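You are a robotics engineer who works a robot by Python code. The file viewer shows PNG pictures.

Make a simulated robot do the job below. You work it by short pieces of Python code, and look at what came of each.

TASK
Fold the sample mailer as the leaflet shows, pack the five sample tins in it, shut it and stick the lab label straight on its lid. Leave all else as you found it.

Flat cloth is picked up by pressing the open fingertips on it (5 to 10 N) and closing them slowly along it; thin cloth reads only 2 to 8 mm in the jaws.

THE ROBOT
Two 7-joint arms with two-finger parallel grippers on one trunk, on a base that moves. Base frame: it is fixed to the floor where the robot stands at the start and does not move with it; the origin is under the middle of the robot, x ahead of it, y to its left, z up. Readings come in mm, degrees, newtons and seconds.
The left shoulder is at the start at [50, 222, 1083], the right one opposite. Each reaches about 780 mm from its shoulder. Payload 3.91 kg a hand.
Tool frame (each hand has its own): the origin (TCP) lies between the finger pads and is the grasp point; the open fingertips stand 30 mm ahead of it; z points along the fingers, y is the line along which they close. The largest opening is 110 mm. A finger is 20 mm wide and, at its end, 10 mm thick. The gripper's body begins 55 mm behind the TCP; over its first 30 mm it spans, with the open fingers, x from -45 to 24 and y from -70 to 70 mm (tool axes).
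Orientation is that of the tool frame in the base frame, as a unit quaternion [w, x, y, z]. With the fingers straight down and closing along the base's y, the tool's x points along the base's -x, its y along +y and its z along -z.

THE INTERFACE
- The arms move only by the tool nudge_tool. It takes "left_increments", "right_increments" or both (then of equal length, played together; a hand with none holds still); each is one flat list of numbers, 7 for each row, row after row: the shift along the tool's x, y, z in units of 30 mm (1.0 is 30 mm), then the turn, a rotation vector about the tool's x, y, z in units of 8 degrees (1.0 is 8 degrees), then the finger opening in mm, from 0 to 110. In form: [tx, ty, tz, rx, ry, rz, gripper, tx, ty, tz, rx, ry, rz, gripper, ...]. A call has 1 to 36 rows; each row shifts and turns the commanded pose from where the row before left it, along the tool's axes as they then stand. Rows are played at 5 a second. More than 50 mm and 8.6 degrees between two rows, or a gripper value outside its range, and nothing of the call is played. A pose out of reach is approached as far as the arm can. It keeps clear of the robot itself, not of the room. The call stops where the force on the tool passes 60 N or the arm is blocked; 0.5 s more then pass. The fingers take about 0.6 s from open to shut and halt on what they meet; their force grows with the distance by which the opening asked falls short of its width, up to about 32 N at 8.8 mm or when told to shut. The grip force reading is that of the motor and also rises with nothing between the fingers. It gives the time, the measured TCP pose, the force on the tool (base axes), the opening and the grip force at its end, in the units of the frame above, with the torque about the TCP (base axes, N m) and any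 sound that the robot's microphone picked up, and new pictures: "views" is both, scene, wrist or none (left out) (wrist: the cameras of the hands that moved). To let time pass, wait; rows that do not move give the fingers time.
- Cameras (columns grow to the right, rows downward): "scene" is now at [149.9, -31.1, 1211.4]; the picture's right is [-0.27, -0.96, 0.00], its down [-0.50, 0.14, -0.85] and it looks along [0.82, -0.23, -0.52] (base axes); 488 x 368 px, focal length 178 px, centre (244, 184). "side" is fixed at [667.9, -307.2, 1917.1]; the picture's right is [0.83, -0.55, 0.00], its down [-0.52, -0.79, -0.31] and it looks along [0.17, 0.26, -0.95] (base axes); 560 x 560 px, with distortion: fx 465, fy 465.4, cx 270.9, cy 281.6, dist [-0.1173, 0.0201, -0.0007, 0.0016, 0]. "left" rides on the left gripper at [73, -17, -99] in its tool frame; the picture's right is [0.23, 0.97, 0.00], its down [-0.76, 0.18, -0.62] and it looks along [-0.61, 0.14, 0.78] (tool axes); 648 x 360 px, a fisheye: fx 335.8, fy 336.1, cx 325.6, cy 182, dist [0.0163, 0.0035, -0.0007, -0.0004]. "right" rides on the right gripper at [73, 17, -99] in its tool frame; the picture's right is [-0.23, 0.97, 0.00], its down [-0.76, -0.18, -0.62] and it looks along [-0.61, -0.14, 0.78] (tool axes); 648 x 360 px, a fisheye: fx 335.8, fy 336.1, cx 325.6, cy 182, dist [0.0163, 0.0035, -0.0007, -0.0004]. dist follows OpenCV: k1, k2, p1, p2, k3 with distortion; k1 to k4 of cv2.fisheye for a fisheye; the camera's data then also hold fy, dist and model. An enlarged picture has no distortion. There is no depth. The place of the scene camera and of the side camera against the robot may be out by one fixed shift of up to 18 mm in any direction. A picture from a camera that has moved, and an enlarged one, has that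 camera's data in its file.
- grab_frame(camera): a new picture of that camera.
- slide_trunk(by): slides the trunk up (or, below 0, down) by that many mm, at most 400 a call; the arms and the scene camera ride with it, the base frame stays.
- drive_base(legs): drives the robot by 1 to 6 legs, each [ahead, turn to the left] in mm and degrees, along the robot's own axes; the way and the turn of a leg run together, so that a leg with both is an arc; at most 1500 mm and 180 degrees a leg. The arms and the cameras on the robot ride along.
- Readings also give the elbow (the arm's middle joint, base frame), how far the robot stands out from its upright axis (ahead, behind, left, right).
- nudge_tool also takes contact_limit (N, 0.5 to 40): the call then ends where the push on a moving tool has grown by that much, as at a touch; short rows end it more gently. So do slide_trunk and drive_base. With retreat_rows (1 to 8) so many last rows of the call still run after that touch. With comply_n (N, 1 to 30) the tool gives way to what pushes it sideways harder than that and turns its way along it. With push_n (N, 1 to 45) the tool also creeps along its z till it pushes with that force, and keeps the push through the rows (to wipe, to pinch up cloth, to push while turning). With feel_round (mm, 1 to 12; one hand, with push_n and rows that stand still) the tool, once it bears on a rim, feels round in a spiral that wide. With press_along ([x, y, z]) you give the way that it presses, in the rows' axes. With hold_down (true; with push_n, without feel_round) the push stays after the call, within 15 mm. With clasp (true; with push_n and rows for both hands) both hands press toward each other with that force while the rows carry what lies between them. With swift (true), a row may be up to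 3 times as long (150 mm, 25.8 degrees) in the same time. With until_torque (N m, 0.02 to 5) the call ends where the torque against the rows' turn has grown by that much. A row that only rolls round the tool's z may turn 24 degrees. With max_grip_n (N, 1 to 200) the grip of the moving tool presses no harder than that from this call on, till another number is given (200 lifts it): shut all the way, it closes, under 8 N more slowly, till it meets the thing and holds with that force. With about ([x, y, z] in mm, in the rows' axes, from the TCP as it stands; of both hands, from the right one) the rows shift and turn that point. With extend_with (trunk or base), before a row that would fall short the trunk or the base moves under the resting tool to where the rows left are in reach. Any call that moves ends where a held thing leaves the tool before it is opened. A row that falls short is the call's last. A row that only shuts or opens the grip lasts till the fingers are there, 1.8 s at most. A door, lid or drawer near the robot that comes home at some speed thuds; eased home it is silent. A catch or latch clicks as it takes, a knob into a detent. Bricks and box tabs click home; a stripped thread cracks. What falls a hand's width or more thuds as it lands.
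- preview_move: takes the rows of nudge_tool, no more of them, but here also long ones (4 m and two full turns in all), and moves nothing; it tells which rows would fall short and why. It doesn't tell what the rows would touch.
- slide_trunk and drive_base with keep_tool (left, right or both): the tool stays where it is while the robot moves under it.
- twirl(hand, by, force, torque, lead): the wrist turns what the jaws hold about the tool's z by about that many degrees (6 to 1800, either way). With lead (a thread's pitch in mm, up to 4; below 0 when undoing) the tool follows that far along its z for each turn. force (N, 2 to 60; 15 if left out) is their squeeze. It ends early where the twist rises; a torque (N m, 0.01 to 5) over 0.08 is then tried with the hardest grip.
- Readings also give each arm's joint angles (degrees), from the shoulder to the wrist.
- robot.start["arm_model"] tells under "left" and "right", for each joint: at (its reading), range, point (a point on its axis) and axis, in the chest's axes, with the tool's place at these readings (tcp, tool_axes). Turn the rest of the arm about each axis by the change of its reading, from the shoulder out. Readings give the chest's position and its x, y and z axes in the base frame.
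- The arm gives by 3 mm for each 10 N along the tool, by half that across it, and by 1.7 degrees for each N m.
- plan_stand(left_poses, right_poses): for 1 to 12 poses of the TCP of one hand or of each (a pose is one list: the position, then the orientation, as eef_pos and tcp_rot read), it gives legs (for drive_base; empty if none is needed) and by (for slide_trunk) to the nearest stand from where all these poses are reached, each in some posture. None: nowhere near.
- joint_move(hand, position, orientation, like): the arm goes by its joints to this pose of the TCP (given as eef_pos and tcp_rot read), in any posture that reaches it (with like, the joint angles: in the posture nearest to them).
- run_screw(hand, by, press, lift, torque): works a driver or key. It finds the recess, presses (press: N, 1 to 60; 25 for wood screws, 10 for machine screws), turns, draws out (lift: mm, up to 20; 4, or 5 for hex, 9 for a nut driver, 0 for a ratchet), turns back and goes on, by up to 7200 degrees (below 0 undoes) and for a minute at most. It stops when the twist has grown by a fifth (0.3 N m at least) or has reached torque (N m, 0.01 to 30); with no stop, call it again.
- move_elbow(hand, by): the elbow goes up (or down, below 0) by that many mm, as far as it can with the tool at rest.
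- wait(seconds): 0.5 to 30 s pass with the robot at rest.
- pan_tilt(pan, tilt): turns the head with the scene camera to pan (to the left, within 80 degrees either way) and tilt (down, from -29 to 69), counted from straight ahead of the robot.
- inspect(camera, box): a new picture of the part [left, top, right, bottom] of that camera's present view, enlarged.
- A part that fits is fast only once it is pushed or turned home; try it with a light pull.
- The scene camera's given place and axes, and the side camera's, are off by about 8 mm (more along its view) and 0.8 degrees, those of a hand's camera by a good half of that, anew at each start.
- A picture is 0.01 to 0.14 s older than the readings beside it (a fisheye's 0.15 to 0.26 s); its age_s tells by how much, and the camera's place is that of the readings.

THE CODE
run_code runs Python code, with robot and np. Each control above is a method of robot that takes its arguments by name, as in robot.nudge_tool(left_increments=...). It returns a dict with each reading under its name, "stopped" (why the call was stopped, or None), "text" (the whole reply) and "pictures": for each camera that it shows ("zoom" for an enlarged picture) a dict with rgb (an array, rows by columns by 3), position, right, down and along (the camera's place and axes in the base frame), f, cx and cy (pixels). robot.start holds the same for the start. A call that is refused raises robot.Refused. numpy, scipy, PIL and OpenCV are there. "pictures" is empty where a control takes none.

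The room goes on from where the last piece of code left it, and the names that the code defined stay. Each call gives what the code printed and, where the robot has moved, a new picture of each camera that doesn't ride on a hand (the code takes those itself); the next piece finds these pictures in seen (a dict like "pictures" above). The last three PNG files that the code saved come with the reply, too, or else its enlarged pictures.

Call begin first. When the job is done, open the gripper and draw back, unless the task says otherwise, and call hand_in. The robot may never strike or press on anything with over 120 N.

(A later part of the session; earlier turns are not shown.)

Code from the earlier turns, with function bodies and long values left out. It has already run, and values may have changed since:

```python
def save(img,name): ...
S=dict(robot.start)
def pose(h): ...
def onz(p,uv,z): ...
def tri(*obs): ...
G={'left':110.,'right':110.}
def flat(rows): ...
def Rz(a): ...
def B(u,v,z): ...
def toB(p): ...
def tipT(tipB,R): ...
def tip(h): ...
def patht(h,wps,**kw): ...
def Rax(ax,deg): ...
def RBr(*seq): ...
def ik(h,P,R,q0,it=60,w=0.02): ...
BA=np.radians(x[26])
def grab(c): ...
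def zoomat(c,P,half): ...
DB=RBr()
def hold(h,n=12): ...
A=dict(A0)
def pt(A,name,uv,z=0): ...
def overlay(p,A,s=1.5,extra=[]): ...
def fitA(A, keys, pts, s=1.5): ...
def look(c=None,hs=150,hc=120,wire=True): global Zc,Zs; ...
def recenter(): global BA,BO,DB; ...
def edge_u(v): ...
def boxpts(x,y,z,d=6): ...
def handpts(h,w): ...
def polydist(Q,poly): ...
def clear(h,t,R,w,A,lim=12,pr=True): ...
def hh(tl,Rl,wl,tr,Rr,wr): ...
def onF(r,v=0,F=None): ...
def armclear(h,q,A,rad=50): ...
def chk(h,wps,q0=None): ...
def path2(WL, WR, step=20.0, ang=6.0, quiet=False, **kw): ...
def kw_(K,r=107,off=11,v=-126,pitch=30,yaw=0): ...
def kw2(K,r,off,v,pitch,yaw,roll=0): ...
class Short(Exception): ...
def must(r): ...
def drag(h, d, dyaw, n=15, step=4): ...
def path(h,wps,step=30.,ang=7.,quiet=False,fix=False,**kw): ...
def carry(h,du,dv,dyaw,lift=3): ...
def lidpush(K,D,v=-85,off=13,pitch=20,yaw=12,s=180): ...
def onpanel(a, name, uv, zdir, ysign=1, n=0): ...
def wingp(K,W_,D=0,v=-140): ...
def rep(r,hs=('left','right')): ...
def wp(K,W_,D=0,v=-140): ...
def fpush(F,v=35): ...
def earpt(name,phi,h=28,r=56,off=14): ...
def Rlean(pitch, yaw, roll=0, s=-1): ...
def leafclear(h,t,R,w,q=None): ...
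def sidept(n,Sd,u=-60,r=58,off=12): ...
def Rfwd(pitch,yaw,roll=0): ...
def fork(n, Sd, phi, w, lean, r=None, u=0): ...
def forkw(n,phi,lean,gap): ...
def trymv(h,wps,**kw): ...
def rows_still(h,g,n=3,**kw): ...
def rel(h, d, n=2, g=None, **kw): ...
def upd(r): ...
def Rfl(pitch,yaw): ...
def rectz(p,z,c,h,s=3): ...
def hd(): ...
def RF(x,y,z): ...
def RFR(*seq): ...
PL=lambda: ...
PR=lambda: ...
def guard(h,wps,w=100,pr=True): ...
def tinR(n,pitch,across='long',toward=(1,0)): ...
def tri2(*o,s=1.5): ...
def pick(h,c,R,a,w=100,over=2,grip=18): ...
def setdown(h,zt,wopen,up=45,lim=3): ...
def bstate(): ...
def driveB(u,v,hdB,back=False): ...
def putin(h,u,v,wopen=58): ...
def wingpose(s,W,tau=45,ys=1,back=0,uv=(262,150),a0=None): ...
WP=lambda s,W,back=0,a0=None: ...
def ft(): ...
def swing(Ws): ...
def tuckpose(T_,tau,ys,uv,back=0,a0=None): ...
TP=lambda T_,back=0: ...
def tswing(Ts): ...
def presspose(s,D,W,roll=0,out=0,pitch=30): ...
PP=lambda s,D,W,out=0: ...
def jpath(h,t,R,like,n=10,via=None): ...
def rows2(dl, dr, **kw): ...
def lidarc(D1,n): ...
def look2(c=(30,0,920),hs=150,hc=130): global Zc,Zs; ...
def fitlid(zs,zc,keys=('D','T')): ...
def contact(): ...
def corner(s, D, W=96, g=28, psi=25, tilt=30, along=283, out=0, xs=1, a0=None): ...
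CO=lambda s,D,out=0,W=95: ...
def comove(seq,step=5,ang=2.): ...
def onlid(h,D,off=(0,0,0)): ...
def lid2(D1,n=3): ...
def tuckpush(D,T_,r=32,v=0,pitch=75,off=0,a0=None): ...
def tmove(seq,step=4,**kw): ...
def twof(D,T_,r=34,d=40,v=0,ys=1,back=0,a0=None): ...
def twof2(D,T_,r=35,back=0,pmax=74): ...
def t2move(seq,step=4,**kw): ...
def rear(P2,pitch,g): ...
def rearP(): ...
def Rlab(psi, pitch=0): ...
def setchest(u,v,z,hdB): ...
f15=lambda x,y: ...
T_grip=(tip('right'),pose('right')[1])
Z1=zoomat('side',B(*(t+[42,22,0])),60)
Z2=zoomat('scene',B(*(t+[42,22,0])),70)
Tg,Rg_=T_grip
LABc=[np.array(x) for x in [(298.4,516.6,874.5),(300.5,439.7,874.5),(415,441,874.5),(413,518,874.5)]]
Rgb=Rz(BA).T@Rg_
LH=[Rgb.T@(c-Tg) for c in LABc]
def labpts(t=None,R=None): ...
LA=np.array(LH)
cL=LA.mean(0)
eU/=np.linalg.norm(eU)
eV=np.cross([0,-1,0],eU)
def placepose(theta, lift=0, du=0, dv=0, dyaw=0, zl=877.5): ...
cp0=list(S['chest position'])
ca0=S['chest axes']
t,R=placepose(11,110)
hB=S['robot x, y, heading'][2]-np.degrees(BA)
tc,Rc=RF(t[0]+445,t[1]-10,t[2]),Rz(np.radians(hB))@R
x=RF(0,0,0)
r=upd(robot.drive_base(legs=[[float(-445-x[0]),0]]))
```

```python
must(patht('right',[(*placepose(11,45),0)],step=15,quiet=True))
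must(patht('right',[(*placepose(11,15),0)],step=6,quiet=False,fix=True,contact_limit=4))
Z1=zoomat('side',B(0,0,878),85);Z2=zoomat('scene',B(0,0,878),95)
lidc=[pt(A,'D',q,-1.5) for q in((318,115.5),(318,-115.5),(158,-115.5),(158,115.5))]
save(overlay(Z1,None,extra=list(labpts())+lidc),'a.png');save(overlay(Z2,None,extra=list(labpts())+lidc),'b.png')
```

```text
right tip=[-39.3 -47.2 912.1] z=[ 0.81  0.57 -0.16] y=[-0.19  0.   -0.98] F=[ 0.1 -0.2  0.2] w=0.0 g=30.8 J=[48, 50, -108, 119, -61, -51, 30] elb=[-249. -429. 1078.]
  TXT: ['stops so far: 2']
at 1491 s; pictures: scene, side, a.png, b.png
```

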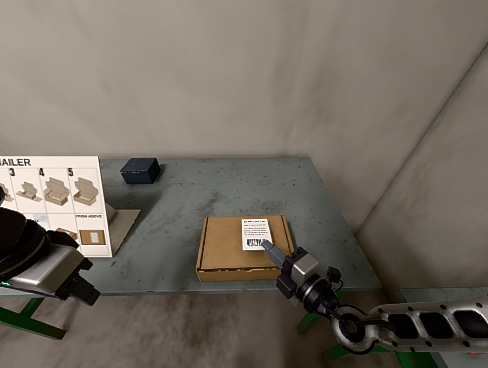

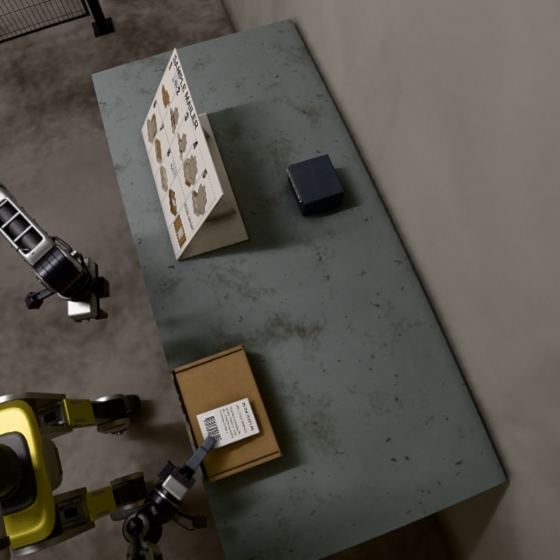

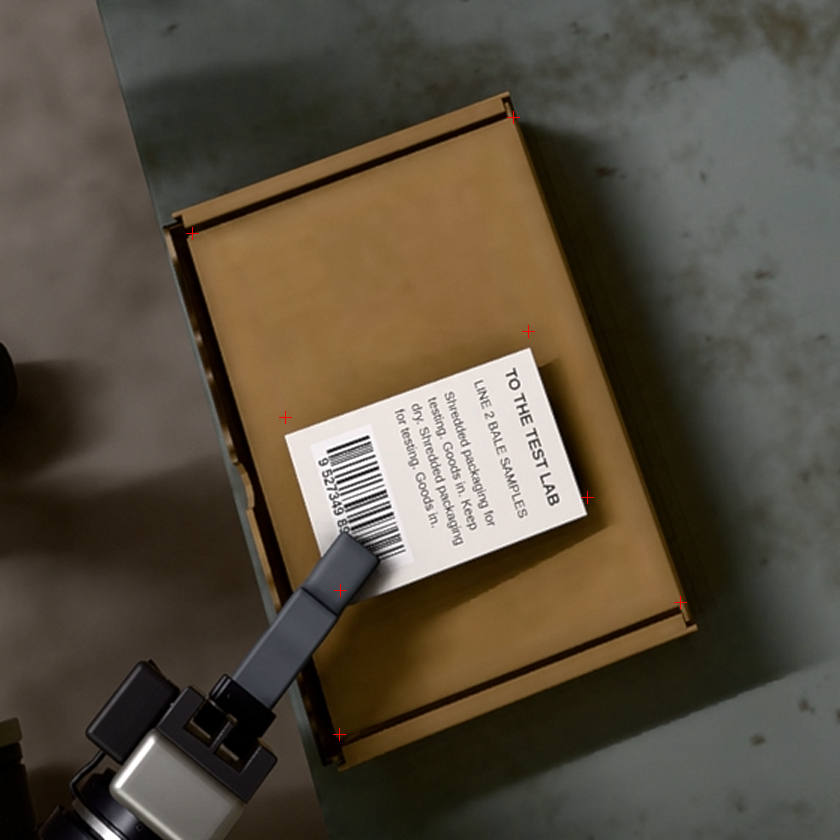

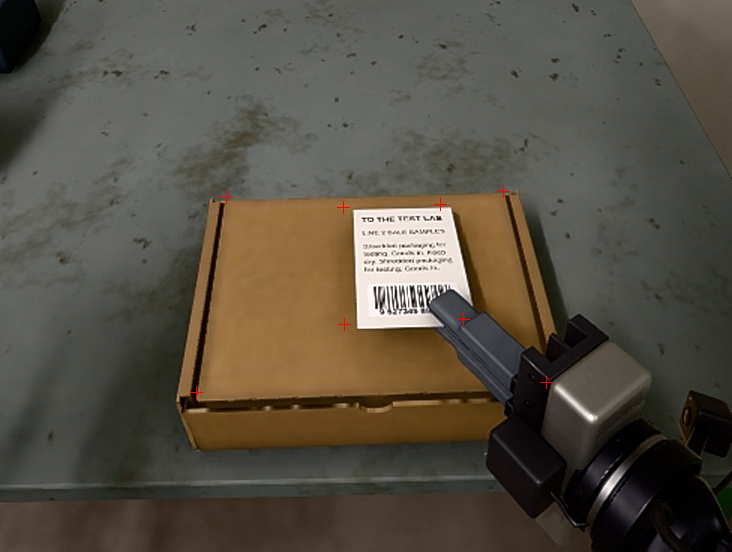

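```python
def T2(a,b):
    X,e=tri((Z1,f15(*a)),(Z2,f15(*b)));print(np.round(toB(X),1),e);return toB(X)
fl,br,bl=T2((285,436),(357,328)),T2((586,516),(452,208)),T2((530,348),(353,210))
FL,BR,BL=T2((187,236),(193,402)),T2((685,606),(507,194)),T2((513,119),(222,202))
FR=toB(onz(Z1,f15(337,738),FL[2]));print(FR)
ang=lambda d:np.degrees(np.arctan2(d[1],d[0]))
print('lid yaw',ang(BL-FL),ang(BR-FR),ang(BL-BR)-90,ang(FL-FR)-90,'size',np.linalg.norm(BL-FL),np.linalg.norm(BL-BR))
print('label yaw',ang(bl-fl),ang(bl-br)-90,'size',np.linalg.norm(bl-fl),np.linalg.norm(bl-br))
C=(FL+FR+BL+BR)/4;print('lid centre',C,'label far mid',(bl+br)/2)
print(np.round(labpts(),1))
```

```text
[-59.9   6.8 915. ] [0.1, 0.1]
[ 54.6 -67.5 893.2] [0.7, 0.7]
[ 53.1  10.3 893. ] [0.0, 0.0]
[-85.8 113.8 869.2] [1.0, 1.0]
[  84.1 -118.1  874.8] [1.0, 1.0]
[ 77.  117.8 874.3] [1.9, 1.9]
[ -79.03 -120.24  869.21]
lid yaw 1.4127179626439714 0.7604992432782169 1.7290940568589832 1.64678276027567 size 162.8696069090118 236.00976972783963
label yaw 1.7365296383166684 1.0937347710193421 size 115.16363966270858 77.75313287550594
lid centre [ -0.92  -1.67 871.87] label far mid [ 53.85 -28.6  893.11]
[[-57.6  14.6 915.8]
 [-54.5 -62.3 915.1]
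 [ 57.8 -59.4 893. ]
 [ 54.8  17.5 893.6]]
at 1491 s; pictures: none, as the robot has not moved
```

```python
t0,R0_=tip('right'),pose('right')[1]
tgt=t0+[2.6,8.4,-13]
must(patht('right',[(t0+[2.6,8.4,0],R0_,0),(tgt,R0_,0)],step=3,quiet=False,contact_limit=2.5));print(tgt)
Z1=zoomat('side',B(0,0,878),85);Z2=zoomat('scene',B(0,0,878),95)
want=[np.array([-1.5,-1.7,0])+Rz(np.radians(1.5))@np.array([a,b,z]) for a,b,z in((57.5,18.5,874.5),(57.5,-58.5,874.5),(-57.5,18.5,871),(-57.5,-58.5,871))]
save(overlay(Z1,None,extra=want),'a.png');save(overlay(Z2,None,extra=want),'b.png')
```

```text
right tip=[-36.6 -38.8 899.3] z=[ 0.81  0.57 -0.16] y=[-0.19  0.   -0.98] F=[-0.5  0.3 -0.2] w=0.0 g=31.4 J=[46, 47, -107, 116, -62, -51, 31] elb=[-243. -419. 1070.]
  TXT: ['stops so far: 2']
[-36.7  -38.81 899.14]
at 1493 s; pictures: scene, side, a.png, b.png
```

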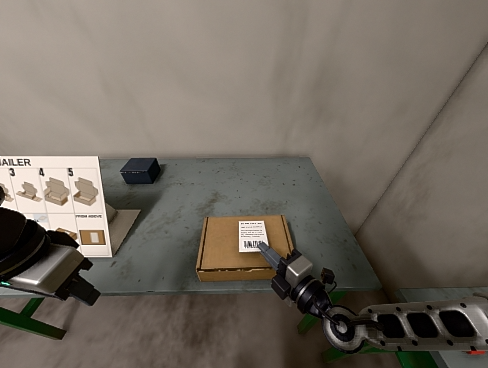

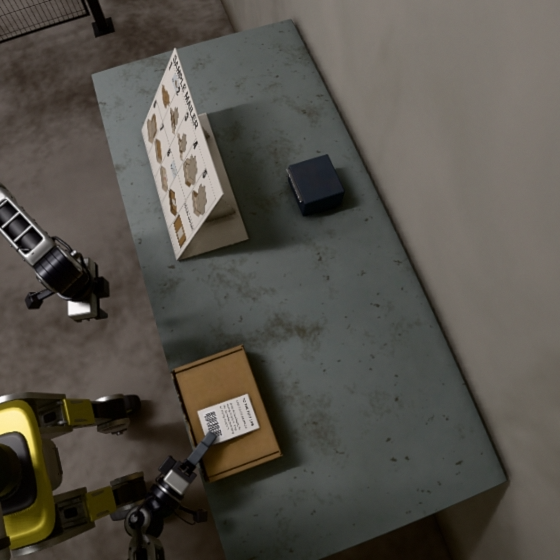

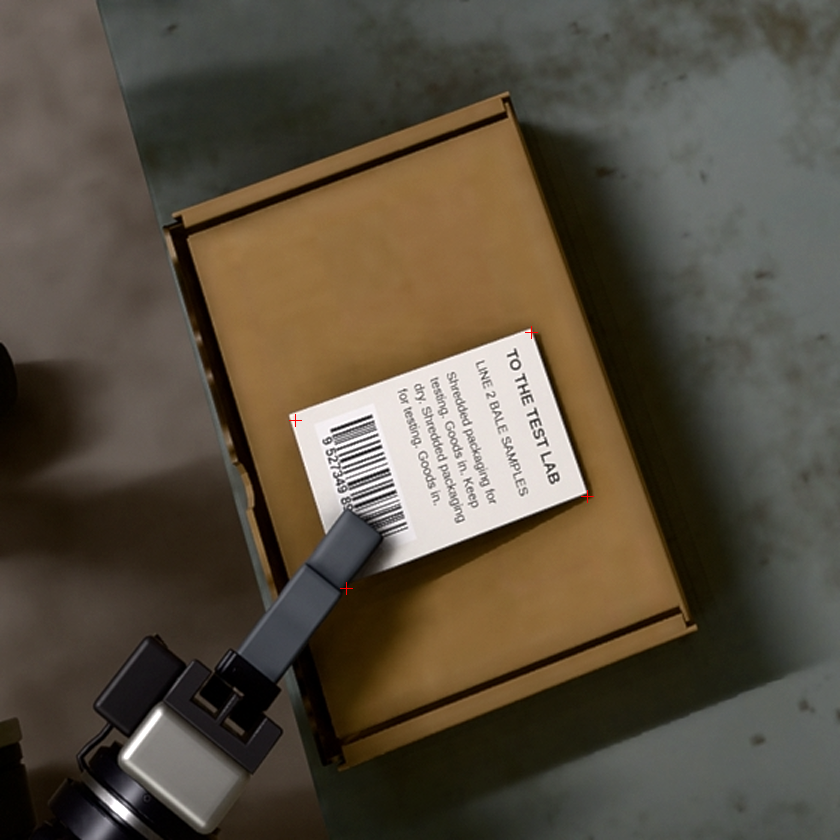

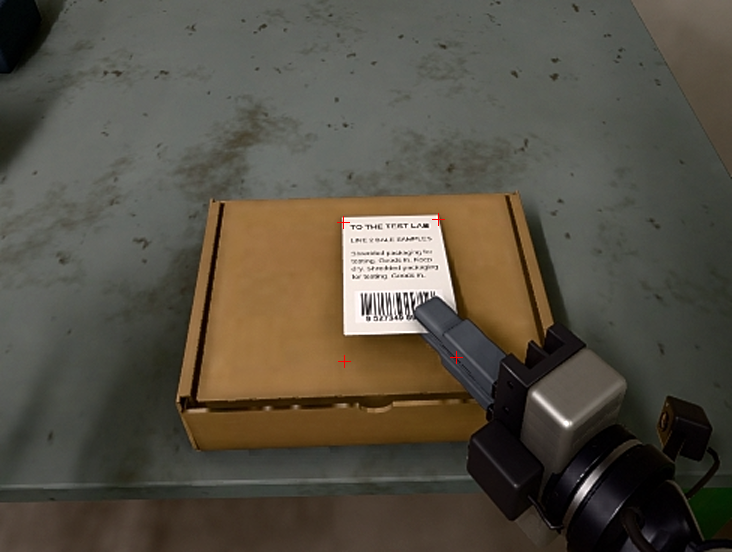

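```python
RP=RBr(('z',181.5))
WLp=[((-20,230,980),RBr(('z',-60))),((65,120,960),RBr(('z',-150))),((62,-20,930),RP),((58,-20.3,895),RP)]
guard('left',WLp)
print([hh(*w,40,tip('right'),pose('right')[1],2) for w in WLp])
must(patht('left',[(*w,40) for w in WLp],step=20,quiet=False,fix=True))
r=rel('right',(0,0,-6),10,contact_limit=2);rep(r,('right',));ft()
save(overlay(grab('left'),None,extra=want),'c.png')
Z2=zoomat('scene',B(0,0,878),95);save(overlay(Z2,None,extra=want),'b.png')
Zr=zoomat('right',B(10,-25,880),70);save(overlay(Zr,None),'a.png')
```

```text
[-20 230 980] [  69   50  -67  108   79 -100   -6] e 0 elb [-203.  449. 1155.]
   [ 65 120 960] [ 76  24 -77  79  76 -95 -97] e 0 elb [-124.  337. 1161.]
   [ 62 -20 930] [  77    0  -82   59   74  -90 -120] e 0 elb [-107.  214. 1156.]
   [ 58. -20. 895.] [  73    0  -84   58   72  -86 -121] e 0 elb [-111.  212. 1139.]
   margins [93 23 63  6 81 15 51] min elbow z 1139 max elbow u -106 leaflet 142 forearm-lid 187
[228, 171, 84, 76]
 left tip=[ 57.6 -21.2 895.1] z=[-0.  0. -1.] y=[ 0.03 -1.   -0.  ] F=[0.4 0.6 0. ] w=39.6 g=0.1 J=[72, 0, -83, 58, 72, -87, -121] elb=[-112.  210. 1137.]
  TXT: ['stops so far: 2']
 right tip=[-36.7 -39.3 895. ] z=[ 0.8   0.57 -0.15] y=[-0.19  0.   -0.98] F=[-0.7  1.5  2. ] w=0.0 g=31.1 J=[46, 47, -107, 114, -64, -51, 33] elb=[-244. -414. 1069.]
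  TXT: ['stops so far: 2']
   left tip [ 57.8 -21.2 895.3] F [-0.   0.4 -0.4] M [0.01 0.   0.04] w 39.6
   right tip [-36.7 -39.6 894.6] F [-0.1  1.5  1.8] M [ 0.02 -0.17  0.12] w 0.0
at 1503 s; pictures: scene, side, c.png, b.png, a.png
```

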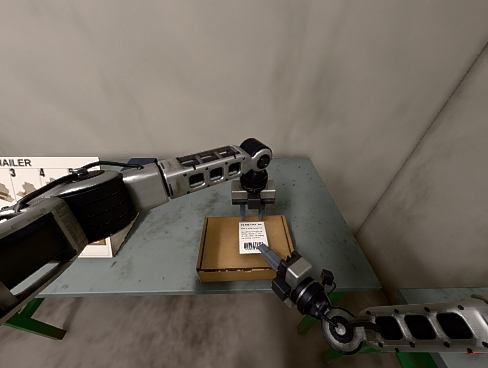

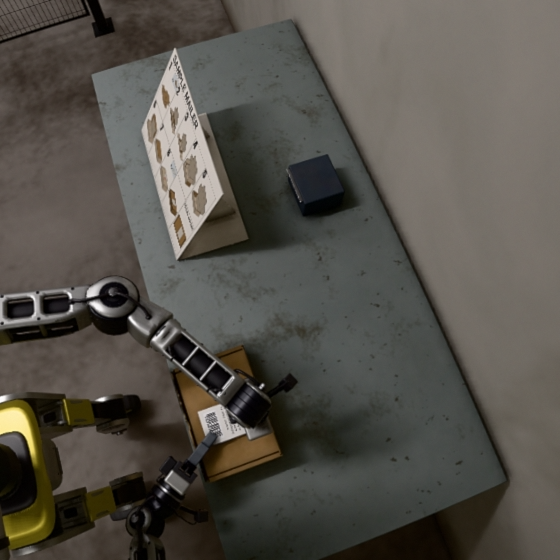

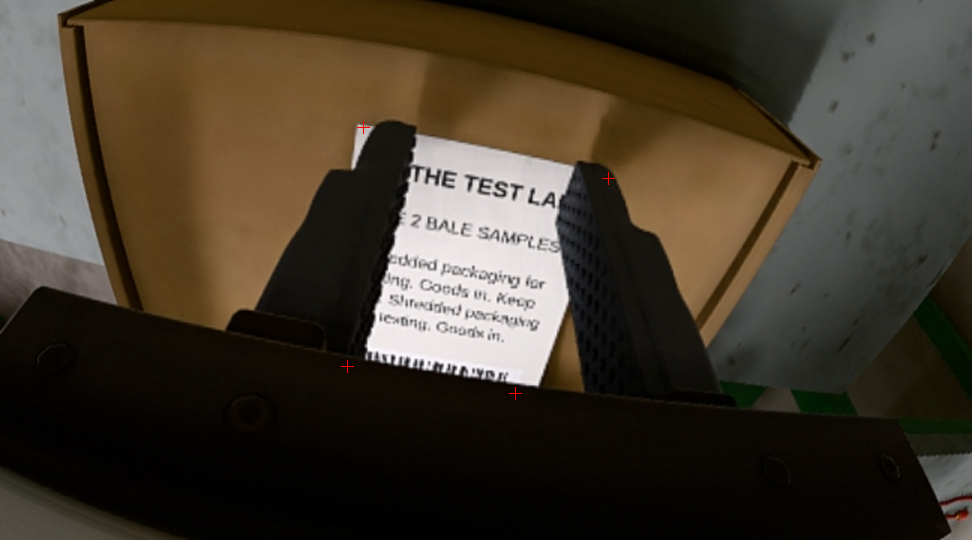

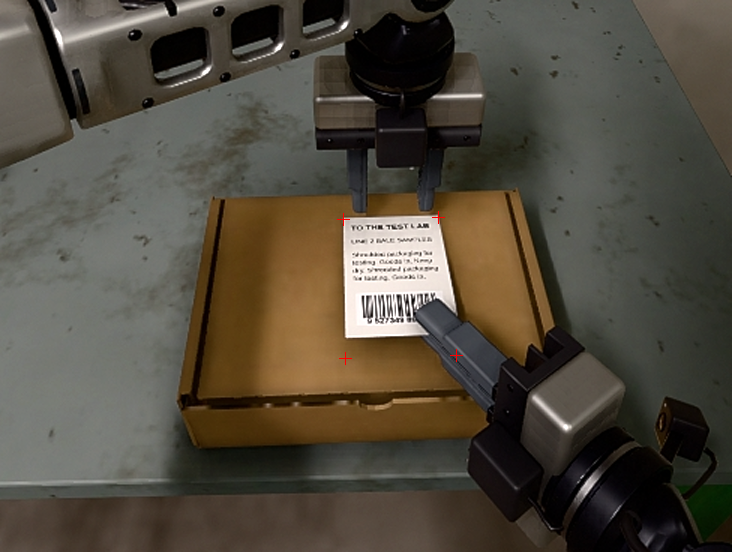

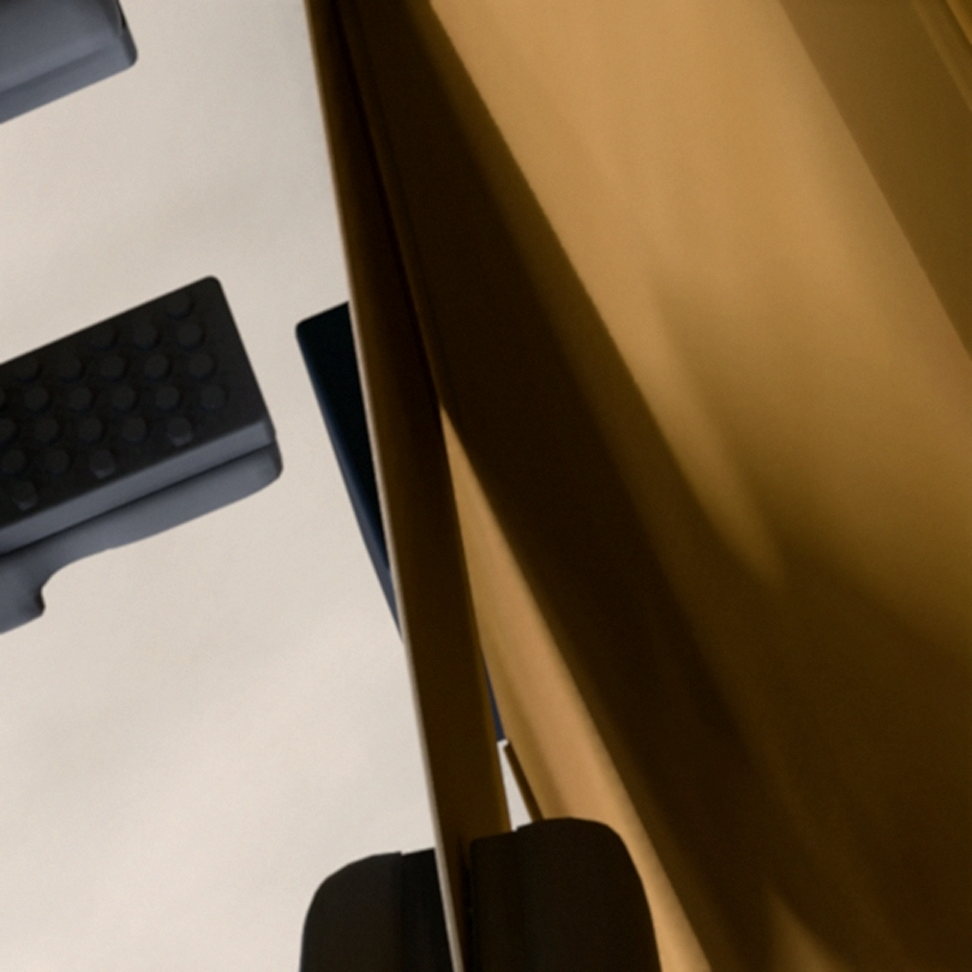

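```python
r=patht('left',[((57,-20.5,868),RP,40)],step=1.5,contact_limit=2.5,quiet=False)
hold('left',4);ft()
G['right']=8
r=upd(robot.nudge_tool(right_increments=flat([[0,-1/30,0,0,0,0,g] for g in(4,6,8)]+[[0,0,0,0,0,0,8]]*3)));rep(r,('right',))
Z2=zoomat('scene',B(0,0,878),95);save(overlay(Z2,None,extra=want),'b.png')
Zr=zoomat('right',B(-20,-30,885),50);save(overlay(Zr,None),'a.png');ft()
```

```text
left tip=[ 57.8 -22.5 880.4] z=[-0. -0. -1.] y=[ 0.03 -1.    0.  ] F=[-0.5 -0.   0.4] w=39.6 g=0.0 J=[71, -1, -83, 56, 70, -85, -122] elb=[-115.  204. 1132.]
  STOP: stopped in row 14 (left hand): the force on the tool changed by as much as was asked; the commanded pose now lies on the row's lin
  TXT: ['stops so far: 2']
   ERR [ 0.83 -1.98 12.4 ] 0.1
 left tip=[ 57.8 -22.5 880.2] z=[-0. -0. -1.] y=[ 0.03 -1.    0.  ] F=[0.1 0.9 3.6] w=39.6 g=0.0 J=[71, -1, -83, 56, 70, -85, -122] elb=[-115.  204. 1132.]
  TXT: ['stops so far: 2']
   left tip [ 57.8 -22.5 880.2] F [-0.7 -0.3  3.9] M [0.03 0.06 0.04] w 39.6
   right tip [-36.3 -40.5 894.7] F [-0.1 -1.1  0.6] M [-0.05 -0.1   0.  ] w 0.0
 right tip=[-36.3 -39.4 898.1] z=[ 0.81  0.57 -0.15] y=[-0.19 -0.   -0.98] F=[-0.4  0.5 -0.2] w=8.1 g=0.3 J=[46, 47, -107, 115, -63, -51, 32] elb=[-243. -418. 1070.]
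  TXT: ['stops so far: 2']
   left tip [ 57.8 -22.5 880.2] F [-1.1  0.4  4.8] M [ 0.01  0.05 -0.03] w 39.6
   right tip [-36.4 -39.4 898.1] F [ 0.3 -0.4 -0.5] M [ 0.01  0.01 -0.03] w 8.1
at 1510 s; pictures: scene, side, b.png, a.png
```

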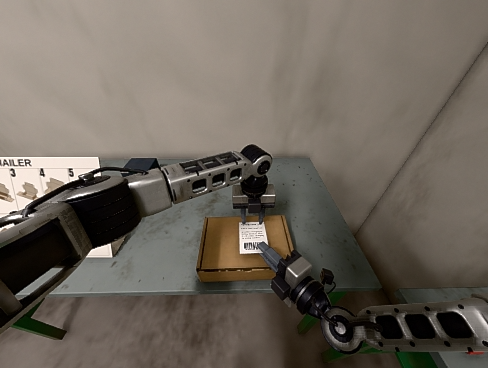

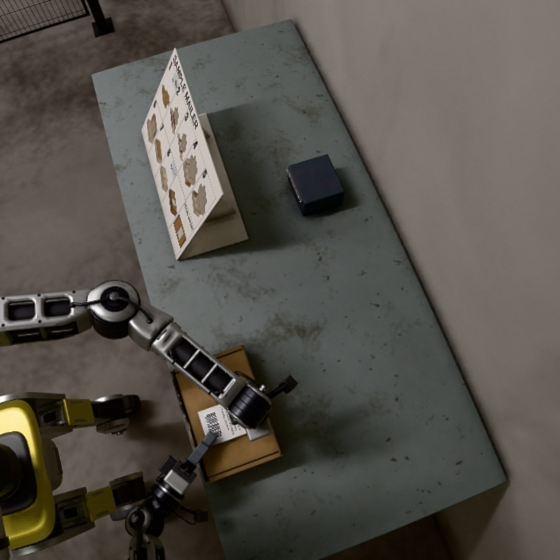

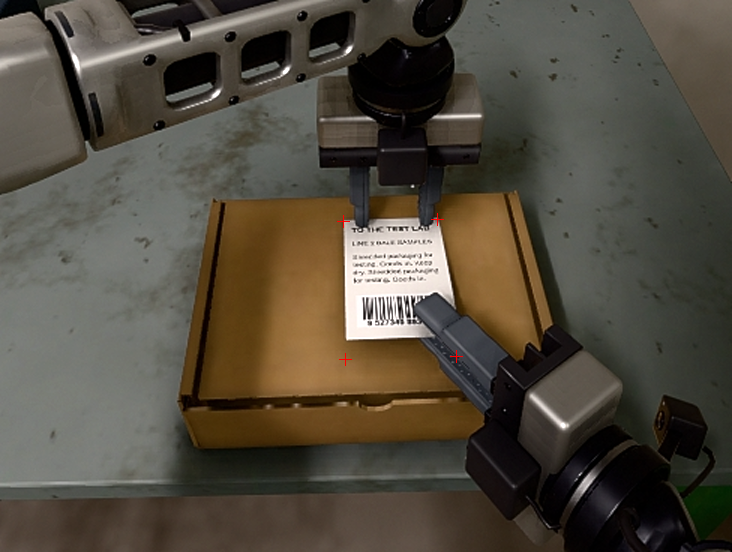

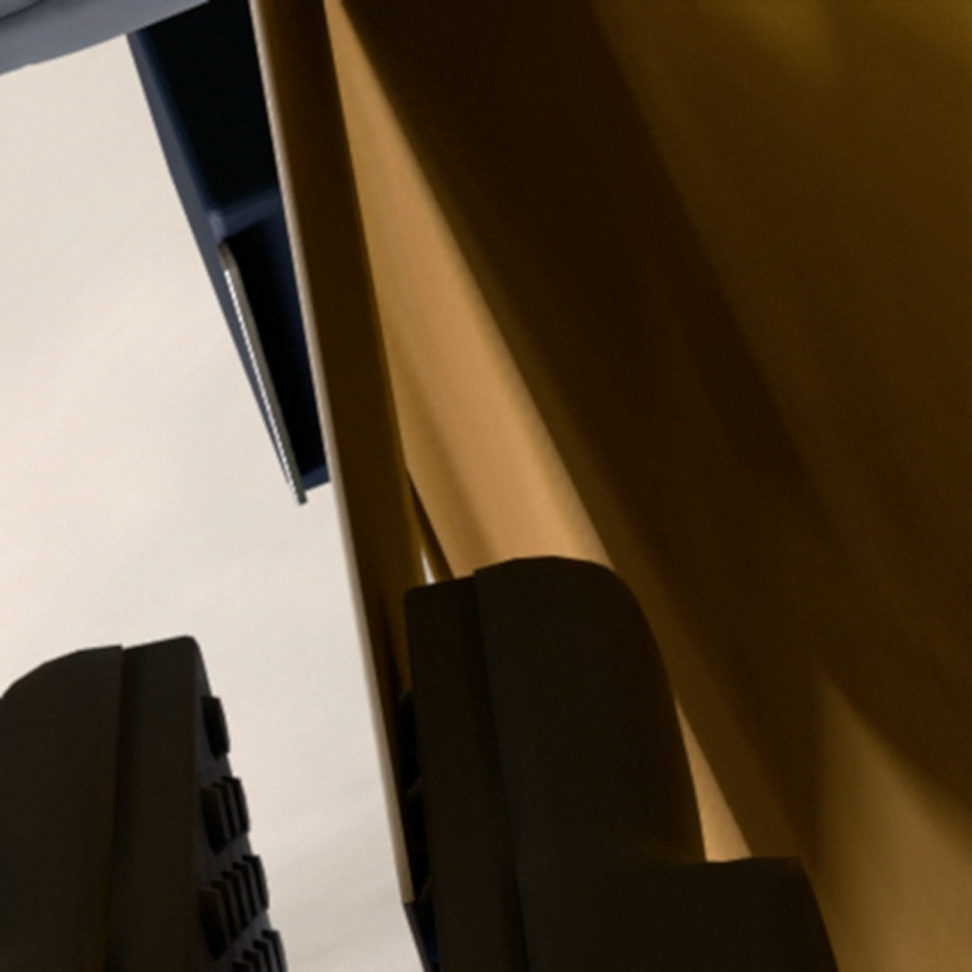

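```python
rows=[[0,1/30,0,0,0,0,8]]*3+[[0,0.2/30,-2/30,0,0,0,8]]*16
r=upd(robot.nudge_tool(right_increments=flat(rows)));rep(r,('right',));ft()
Z2=zoomat('scene',B(0,0,878),95);save(overlay(Z2,None,extra=want),'b.png')
Z1=zoomat('side',B(0,0,878),85);save(overlay(Z1,None,extra=want),'a.png')
Zr=zoomat('right',B(-20,-30,880),50);save(overlay(Zr,None),'c.png')
```

```text
right tip=[-63.7 -59.  897.1] z=[ 0.81  0.57 -0.15] y=[-0.19 -0.   -0.98] F=[-0.5 -0.1 -0.7] w=8.1 g=0.1 J=[43, 52, -108, 118, -68, -52, 33] elb=[-262. -434. 1073.]
  TXT: ['stops so far: 2']
   left tip [ 57.8 -22.6 877.9] F [0.3 0.6 4.2] M [0.02 0.01 0.01] w 39.6
   right tip [-63.5 -58.7 897. ] F [0.6 0.2 0. ] M [-0.03 -0.02 -0.05] w 8.1
at 1515 s; pictures: scene, side, b.png, a.png, c.png
```

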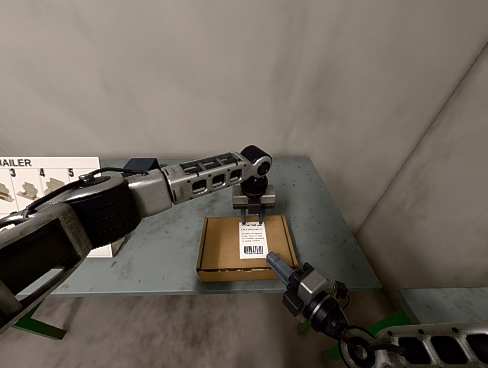

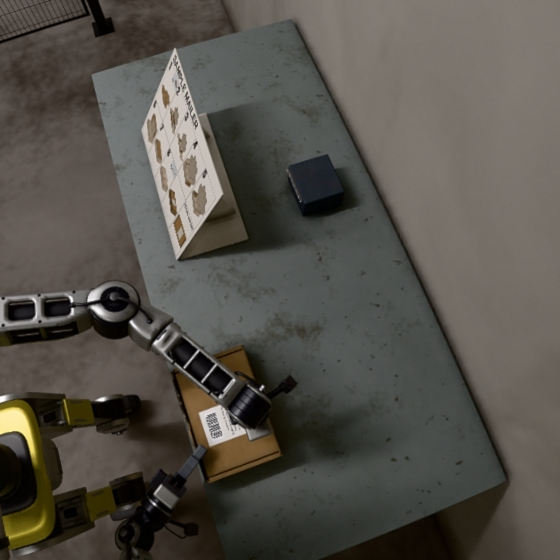

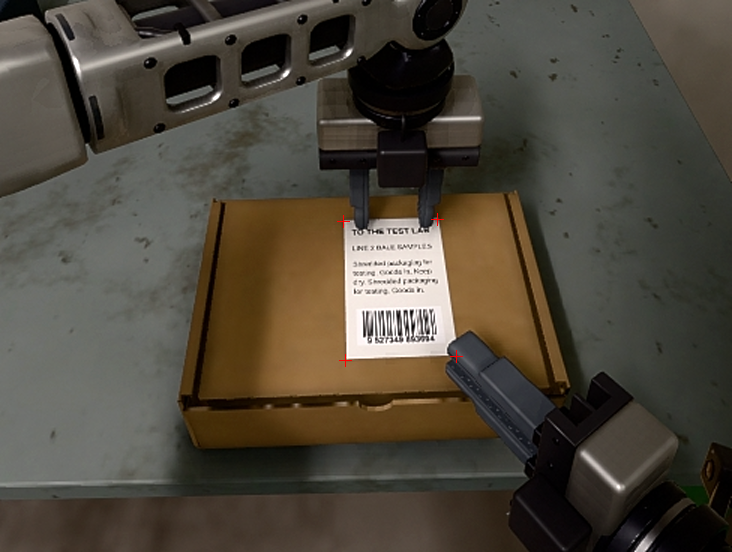

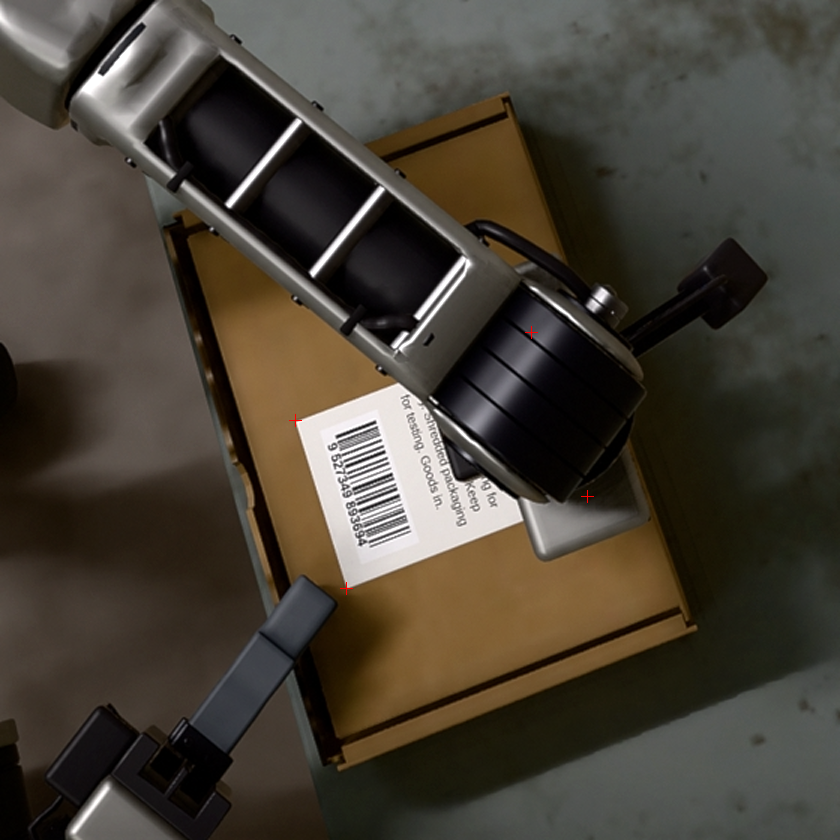

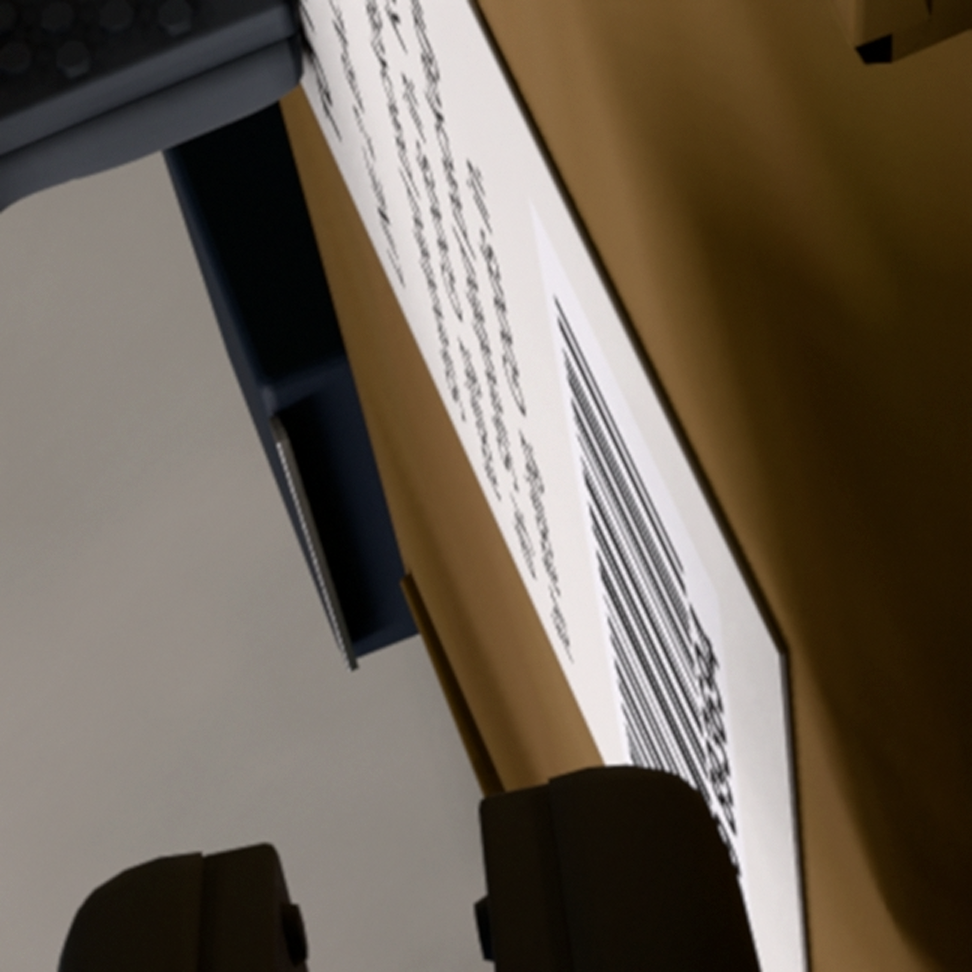

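```python
t=tip('right');R=pose('right')[1]
guard('right',[(t+[-15,-15,15],R),((-50,-150,960),Rlean(35,-45,60,-1)),((-60,-250,970),RBr(('z',10)))])
must(patht('right',[(t+[-15,-15,15],R,8),((-45,-120,965),R,30)],step=15,quiet=True))
def dab(u,v,g,N=8):
    c=np.array([-1.0,-1.7,0])+Rz(np.radians(1.5))@np.array([u,v-20,0])
    patht('left',[((c[0],c[1],886),RP,g)],step=10,quiet=True,fix=True)
    r=patht('left',[((c[0],c[1],866),RP,g)],step=2,contact_limit=2.5,quiet=True) if False else rel('left',(0,0,-20),10,contact_limit=2.5)
    r=upd(robot.nudge_tool(left_increments=[0,0,0,0,0,0,g]*6,push_n=N))
    print((u,v,g),np.round(tip('left'),1),np.round(r['left_ft_force'],1))
    rel('left',(0,0,14),3)
r=upd(robot.nudge_tool(left_increments=[0,0,0,0,0,0,40]*6,push_n=8));rep(r,('left',))
rel('left',(0,0,16),3);print(tip('left'))
for u in(45,22,0,-22,-45): dab(u,0,48)
Z2=zoomat('scene',B(0,0,878),95);save(overlay(Z2,None,extra=want),'b.png')
```

```text
[-79. -74. 912.] [  43   56 -109  123  -69  -52   32] e 0 elb [-276. -450. 1088.]
   [ -50 -150  960] [ 65  79 -98 134  26 -21  74] e 0 elb [-327. -502. 1190.]
   [ -60 -250  970] [  95   63 -103  117   88  -81   44] e 0 elb [-243. -469. 1233.]
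   margins [75 68 38  7 76 34 95] min elbow z 1081 max elbow u -243 leaflet 472 forearm-lid 146
 left tip=[ 57.7 -22.6 877.8] z=[ 0.  0. -1.] y=[ 0.03 -1.   -0.  ] F=[-0.6  1.   8.4] w=39.6 g=0.0 J=[71, -1, -84, 56, 70, -85, -122] elb=[-117.  208. 1129.]
  TXT: ['stops so far: 2']
[ 56.55 -23.13 888.6 ]
(45, 0, 48) [ 42.7 -20.7 878. ] [-0.7  2.2  7.9]
(22, 0, 48) [ 20.4 -21.4 876.9] [-1.   2.3  8.2]
(0, 0, 48) [ -0.7 -23.4 875.2] [-0.1  0.6  8. ]
(-22, 0, 48) [-23.8 -22.8 876.2] [0.1 1.3 6.4]
(-45, 0, 48) [-43.8 -23.6 874.9] [-2.1  1.1  6.8]
at 1547 s; pictures: scene, side, b.png
```

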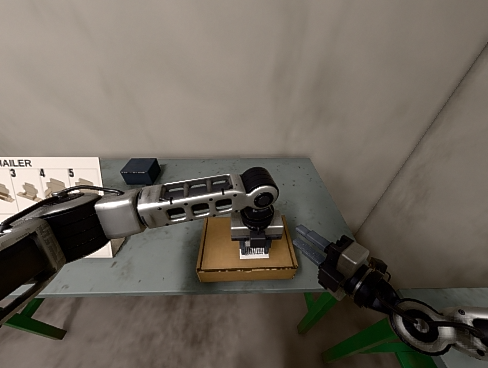

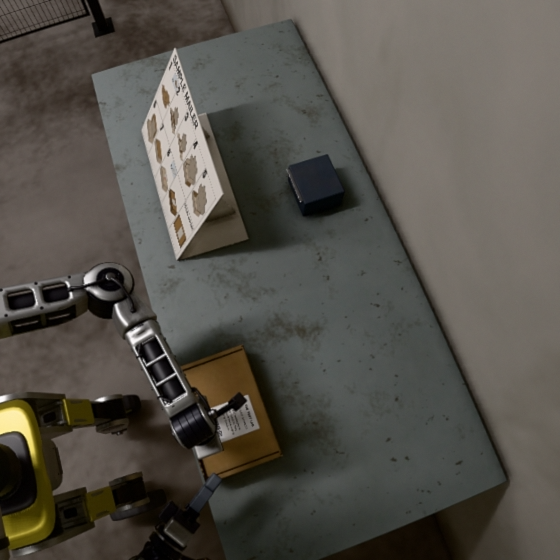

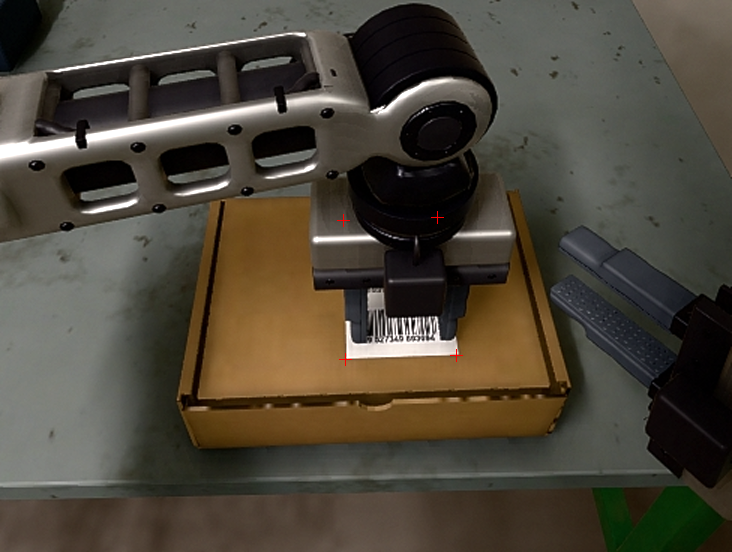

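```python
for u in(-45,-22,0,22,45): dab(u,0,12,12)
must(patht('left',[((40,-20,930),RP,40),((80,40,970),RP,40)],step=15,quiet=True))
Z1=zoomat('side',B(0,0,878),85);Z2=zoomat('scene',B(0,0,878),95)
save(overlay(Z1,None,extra=want),'a.png');save(overlay(Z2,None,extra=want),'b.png')
pl=grab('left');save(rectz(pl,875,(0,-10),110,3.5),'c.png')
```

```text
(-45, 0, 12) [-43.1 -24.9 874.7] [-1.7  2.8 10.9]
(-22, 0, 12) [-21.  -22.1 875.1] [ 0.   2.2 10.9]
(0, 0, 12) [ -2.5 -21.9 876.6] [-1.4  2.5 12.5]
(22, 0, 12) [ 23.6 -23.8 876.4] [-1.5  1.6 11.7]
(45, 0, 12) [ 45.8 -21.1 877.1] [ 0.2  0.7 12.4]
at 1578 s; pictures: scene, side, a.png, b.png, c.png
```

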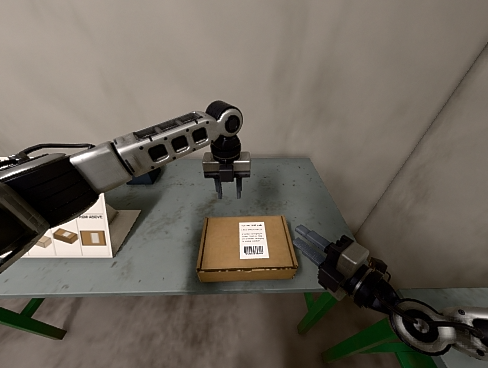

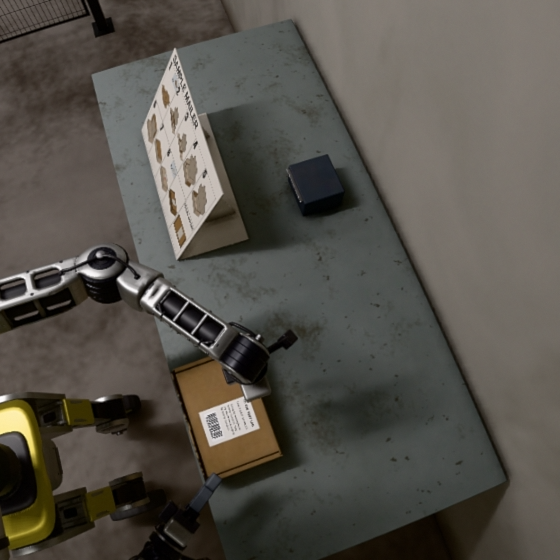

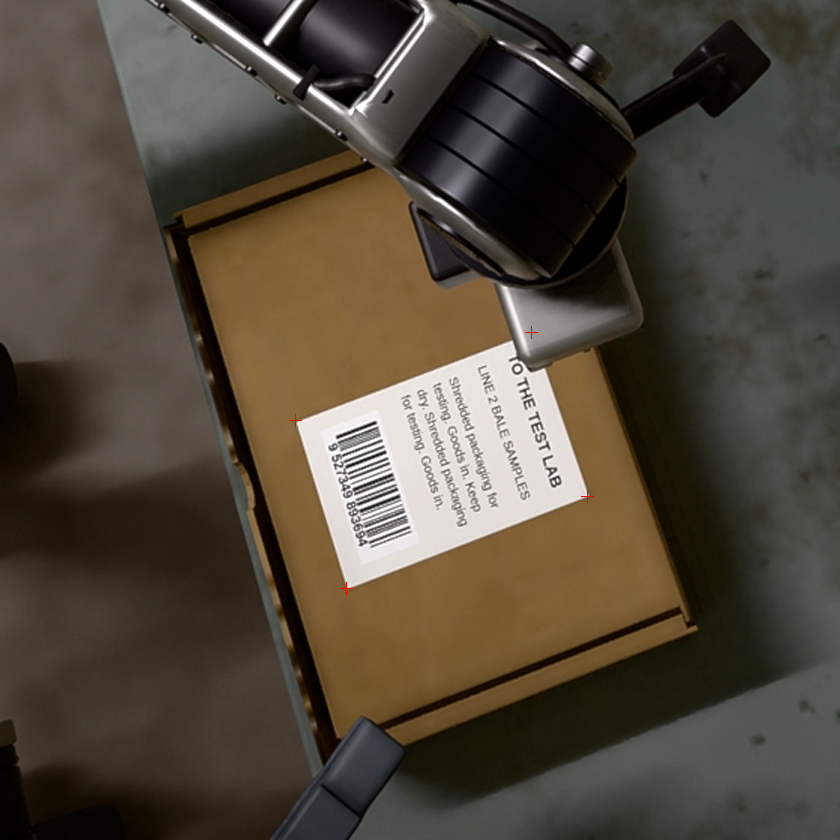

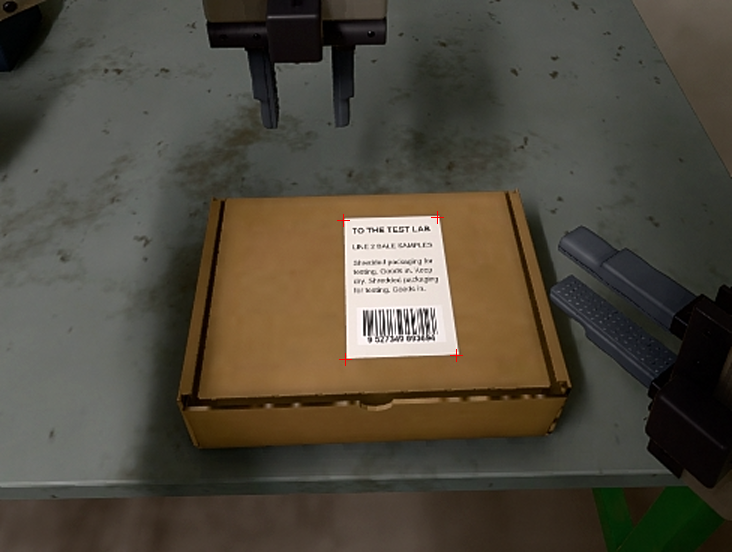

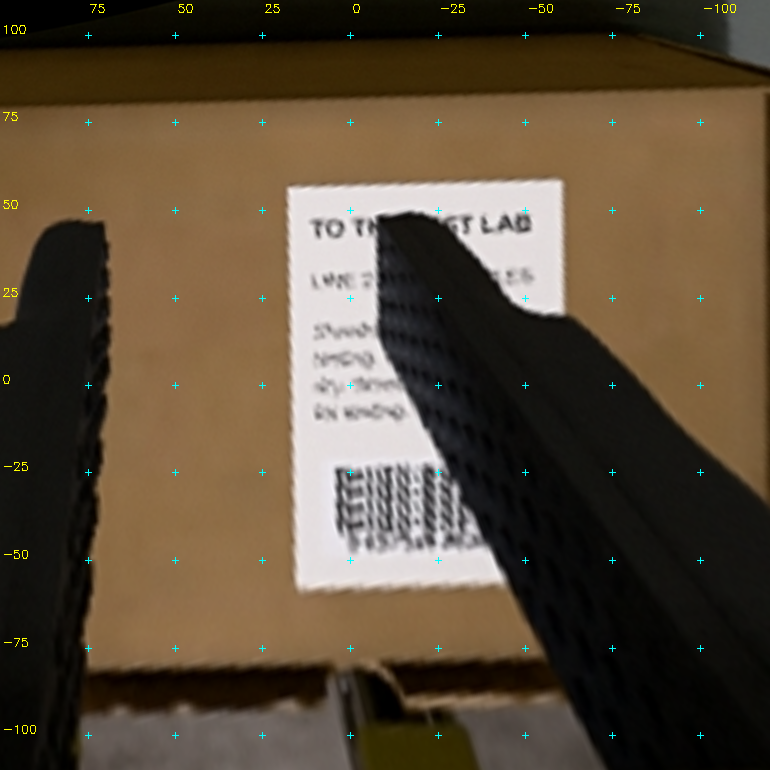

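```python
print(tip('left'), tip('right'))
try:
    print(toB(tip('left')), toB(tip('right')))
except Exception as e: print(e)
bstate()
```

```text
[ 77.29  43.34 968.9 ] [ -43.02 -118.99  964.49]
[-583.52  112.41  968.9 ] [-657.67  -75.55  964.49]
axis B [-445.    9.] hd B 0.0 chest z 1226.1 [623.0, 293.0, 324.0, 557.0] None
at 1578 s; pictures: none, as the robot has not moved
```

```python
RP=RBr(('z',181.5))
print('left');guard('left',[((120,150,975),RBr(('z',-170))),((60,220,985),RBr(('z',-90))),((-100,270,990),RBr(('z',-20)))])
print('right');guard('right',[((-50,-150,965),Rlean(35,-45,60,-1)),((-60,-250,975),RBr(('z',10)))])
p=grab('left');save(p['rgb'],'l.png')
p=grab('right');save(p['rgb'],'r.png')
z=zoomat('side',B(0,0,877),60);save(z['rgb'] if isinstance(z,dict) else z,'s.png')
```

```text
left
   [120 150 975] [  78   20  -72   61   73  -96 -131] e 0 elb [-116.  315. 1170.]
   [ 60 220 985] [  70   37  -63   85   72 -103  -47] e 0 elb [-161.  397. 1148.]
   [-100  270  990] [  53   64  -51  126   80 -103   36] e 0 elb [-273.  492. 1149.]
   margins [92 35 73 18 84 10 41] min elbow z 1138 max elbow u -109 leaflet 105 forearm-lid 254
right
   [ -50 -150  965] [  68   79 -101  134   26  -20   74] e 0 elb [-327. -501. 1195.]
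   [ -60 -250  975] [  97   63 -104  117   89  -81   44] e 0 elb [-243. -469. 1239.]
   margins [73 68 41  7 75 34 97] min elbow z 1145 max elbow u -243 leaflet 514 forearm-lid 181
at 1578 s; pictures: l.png, r.png, s.png
```

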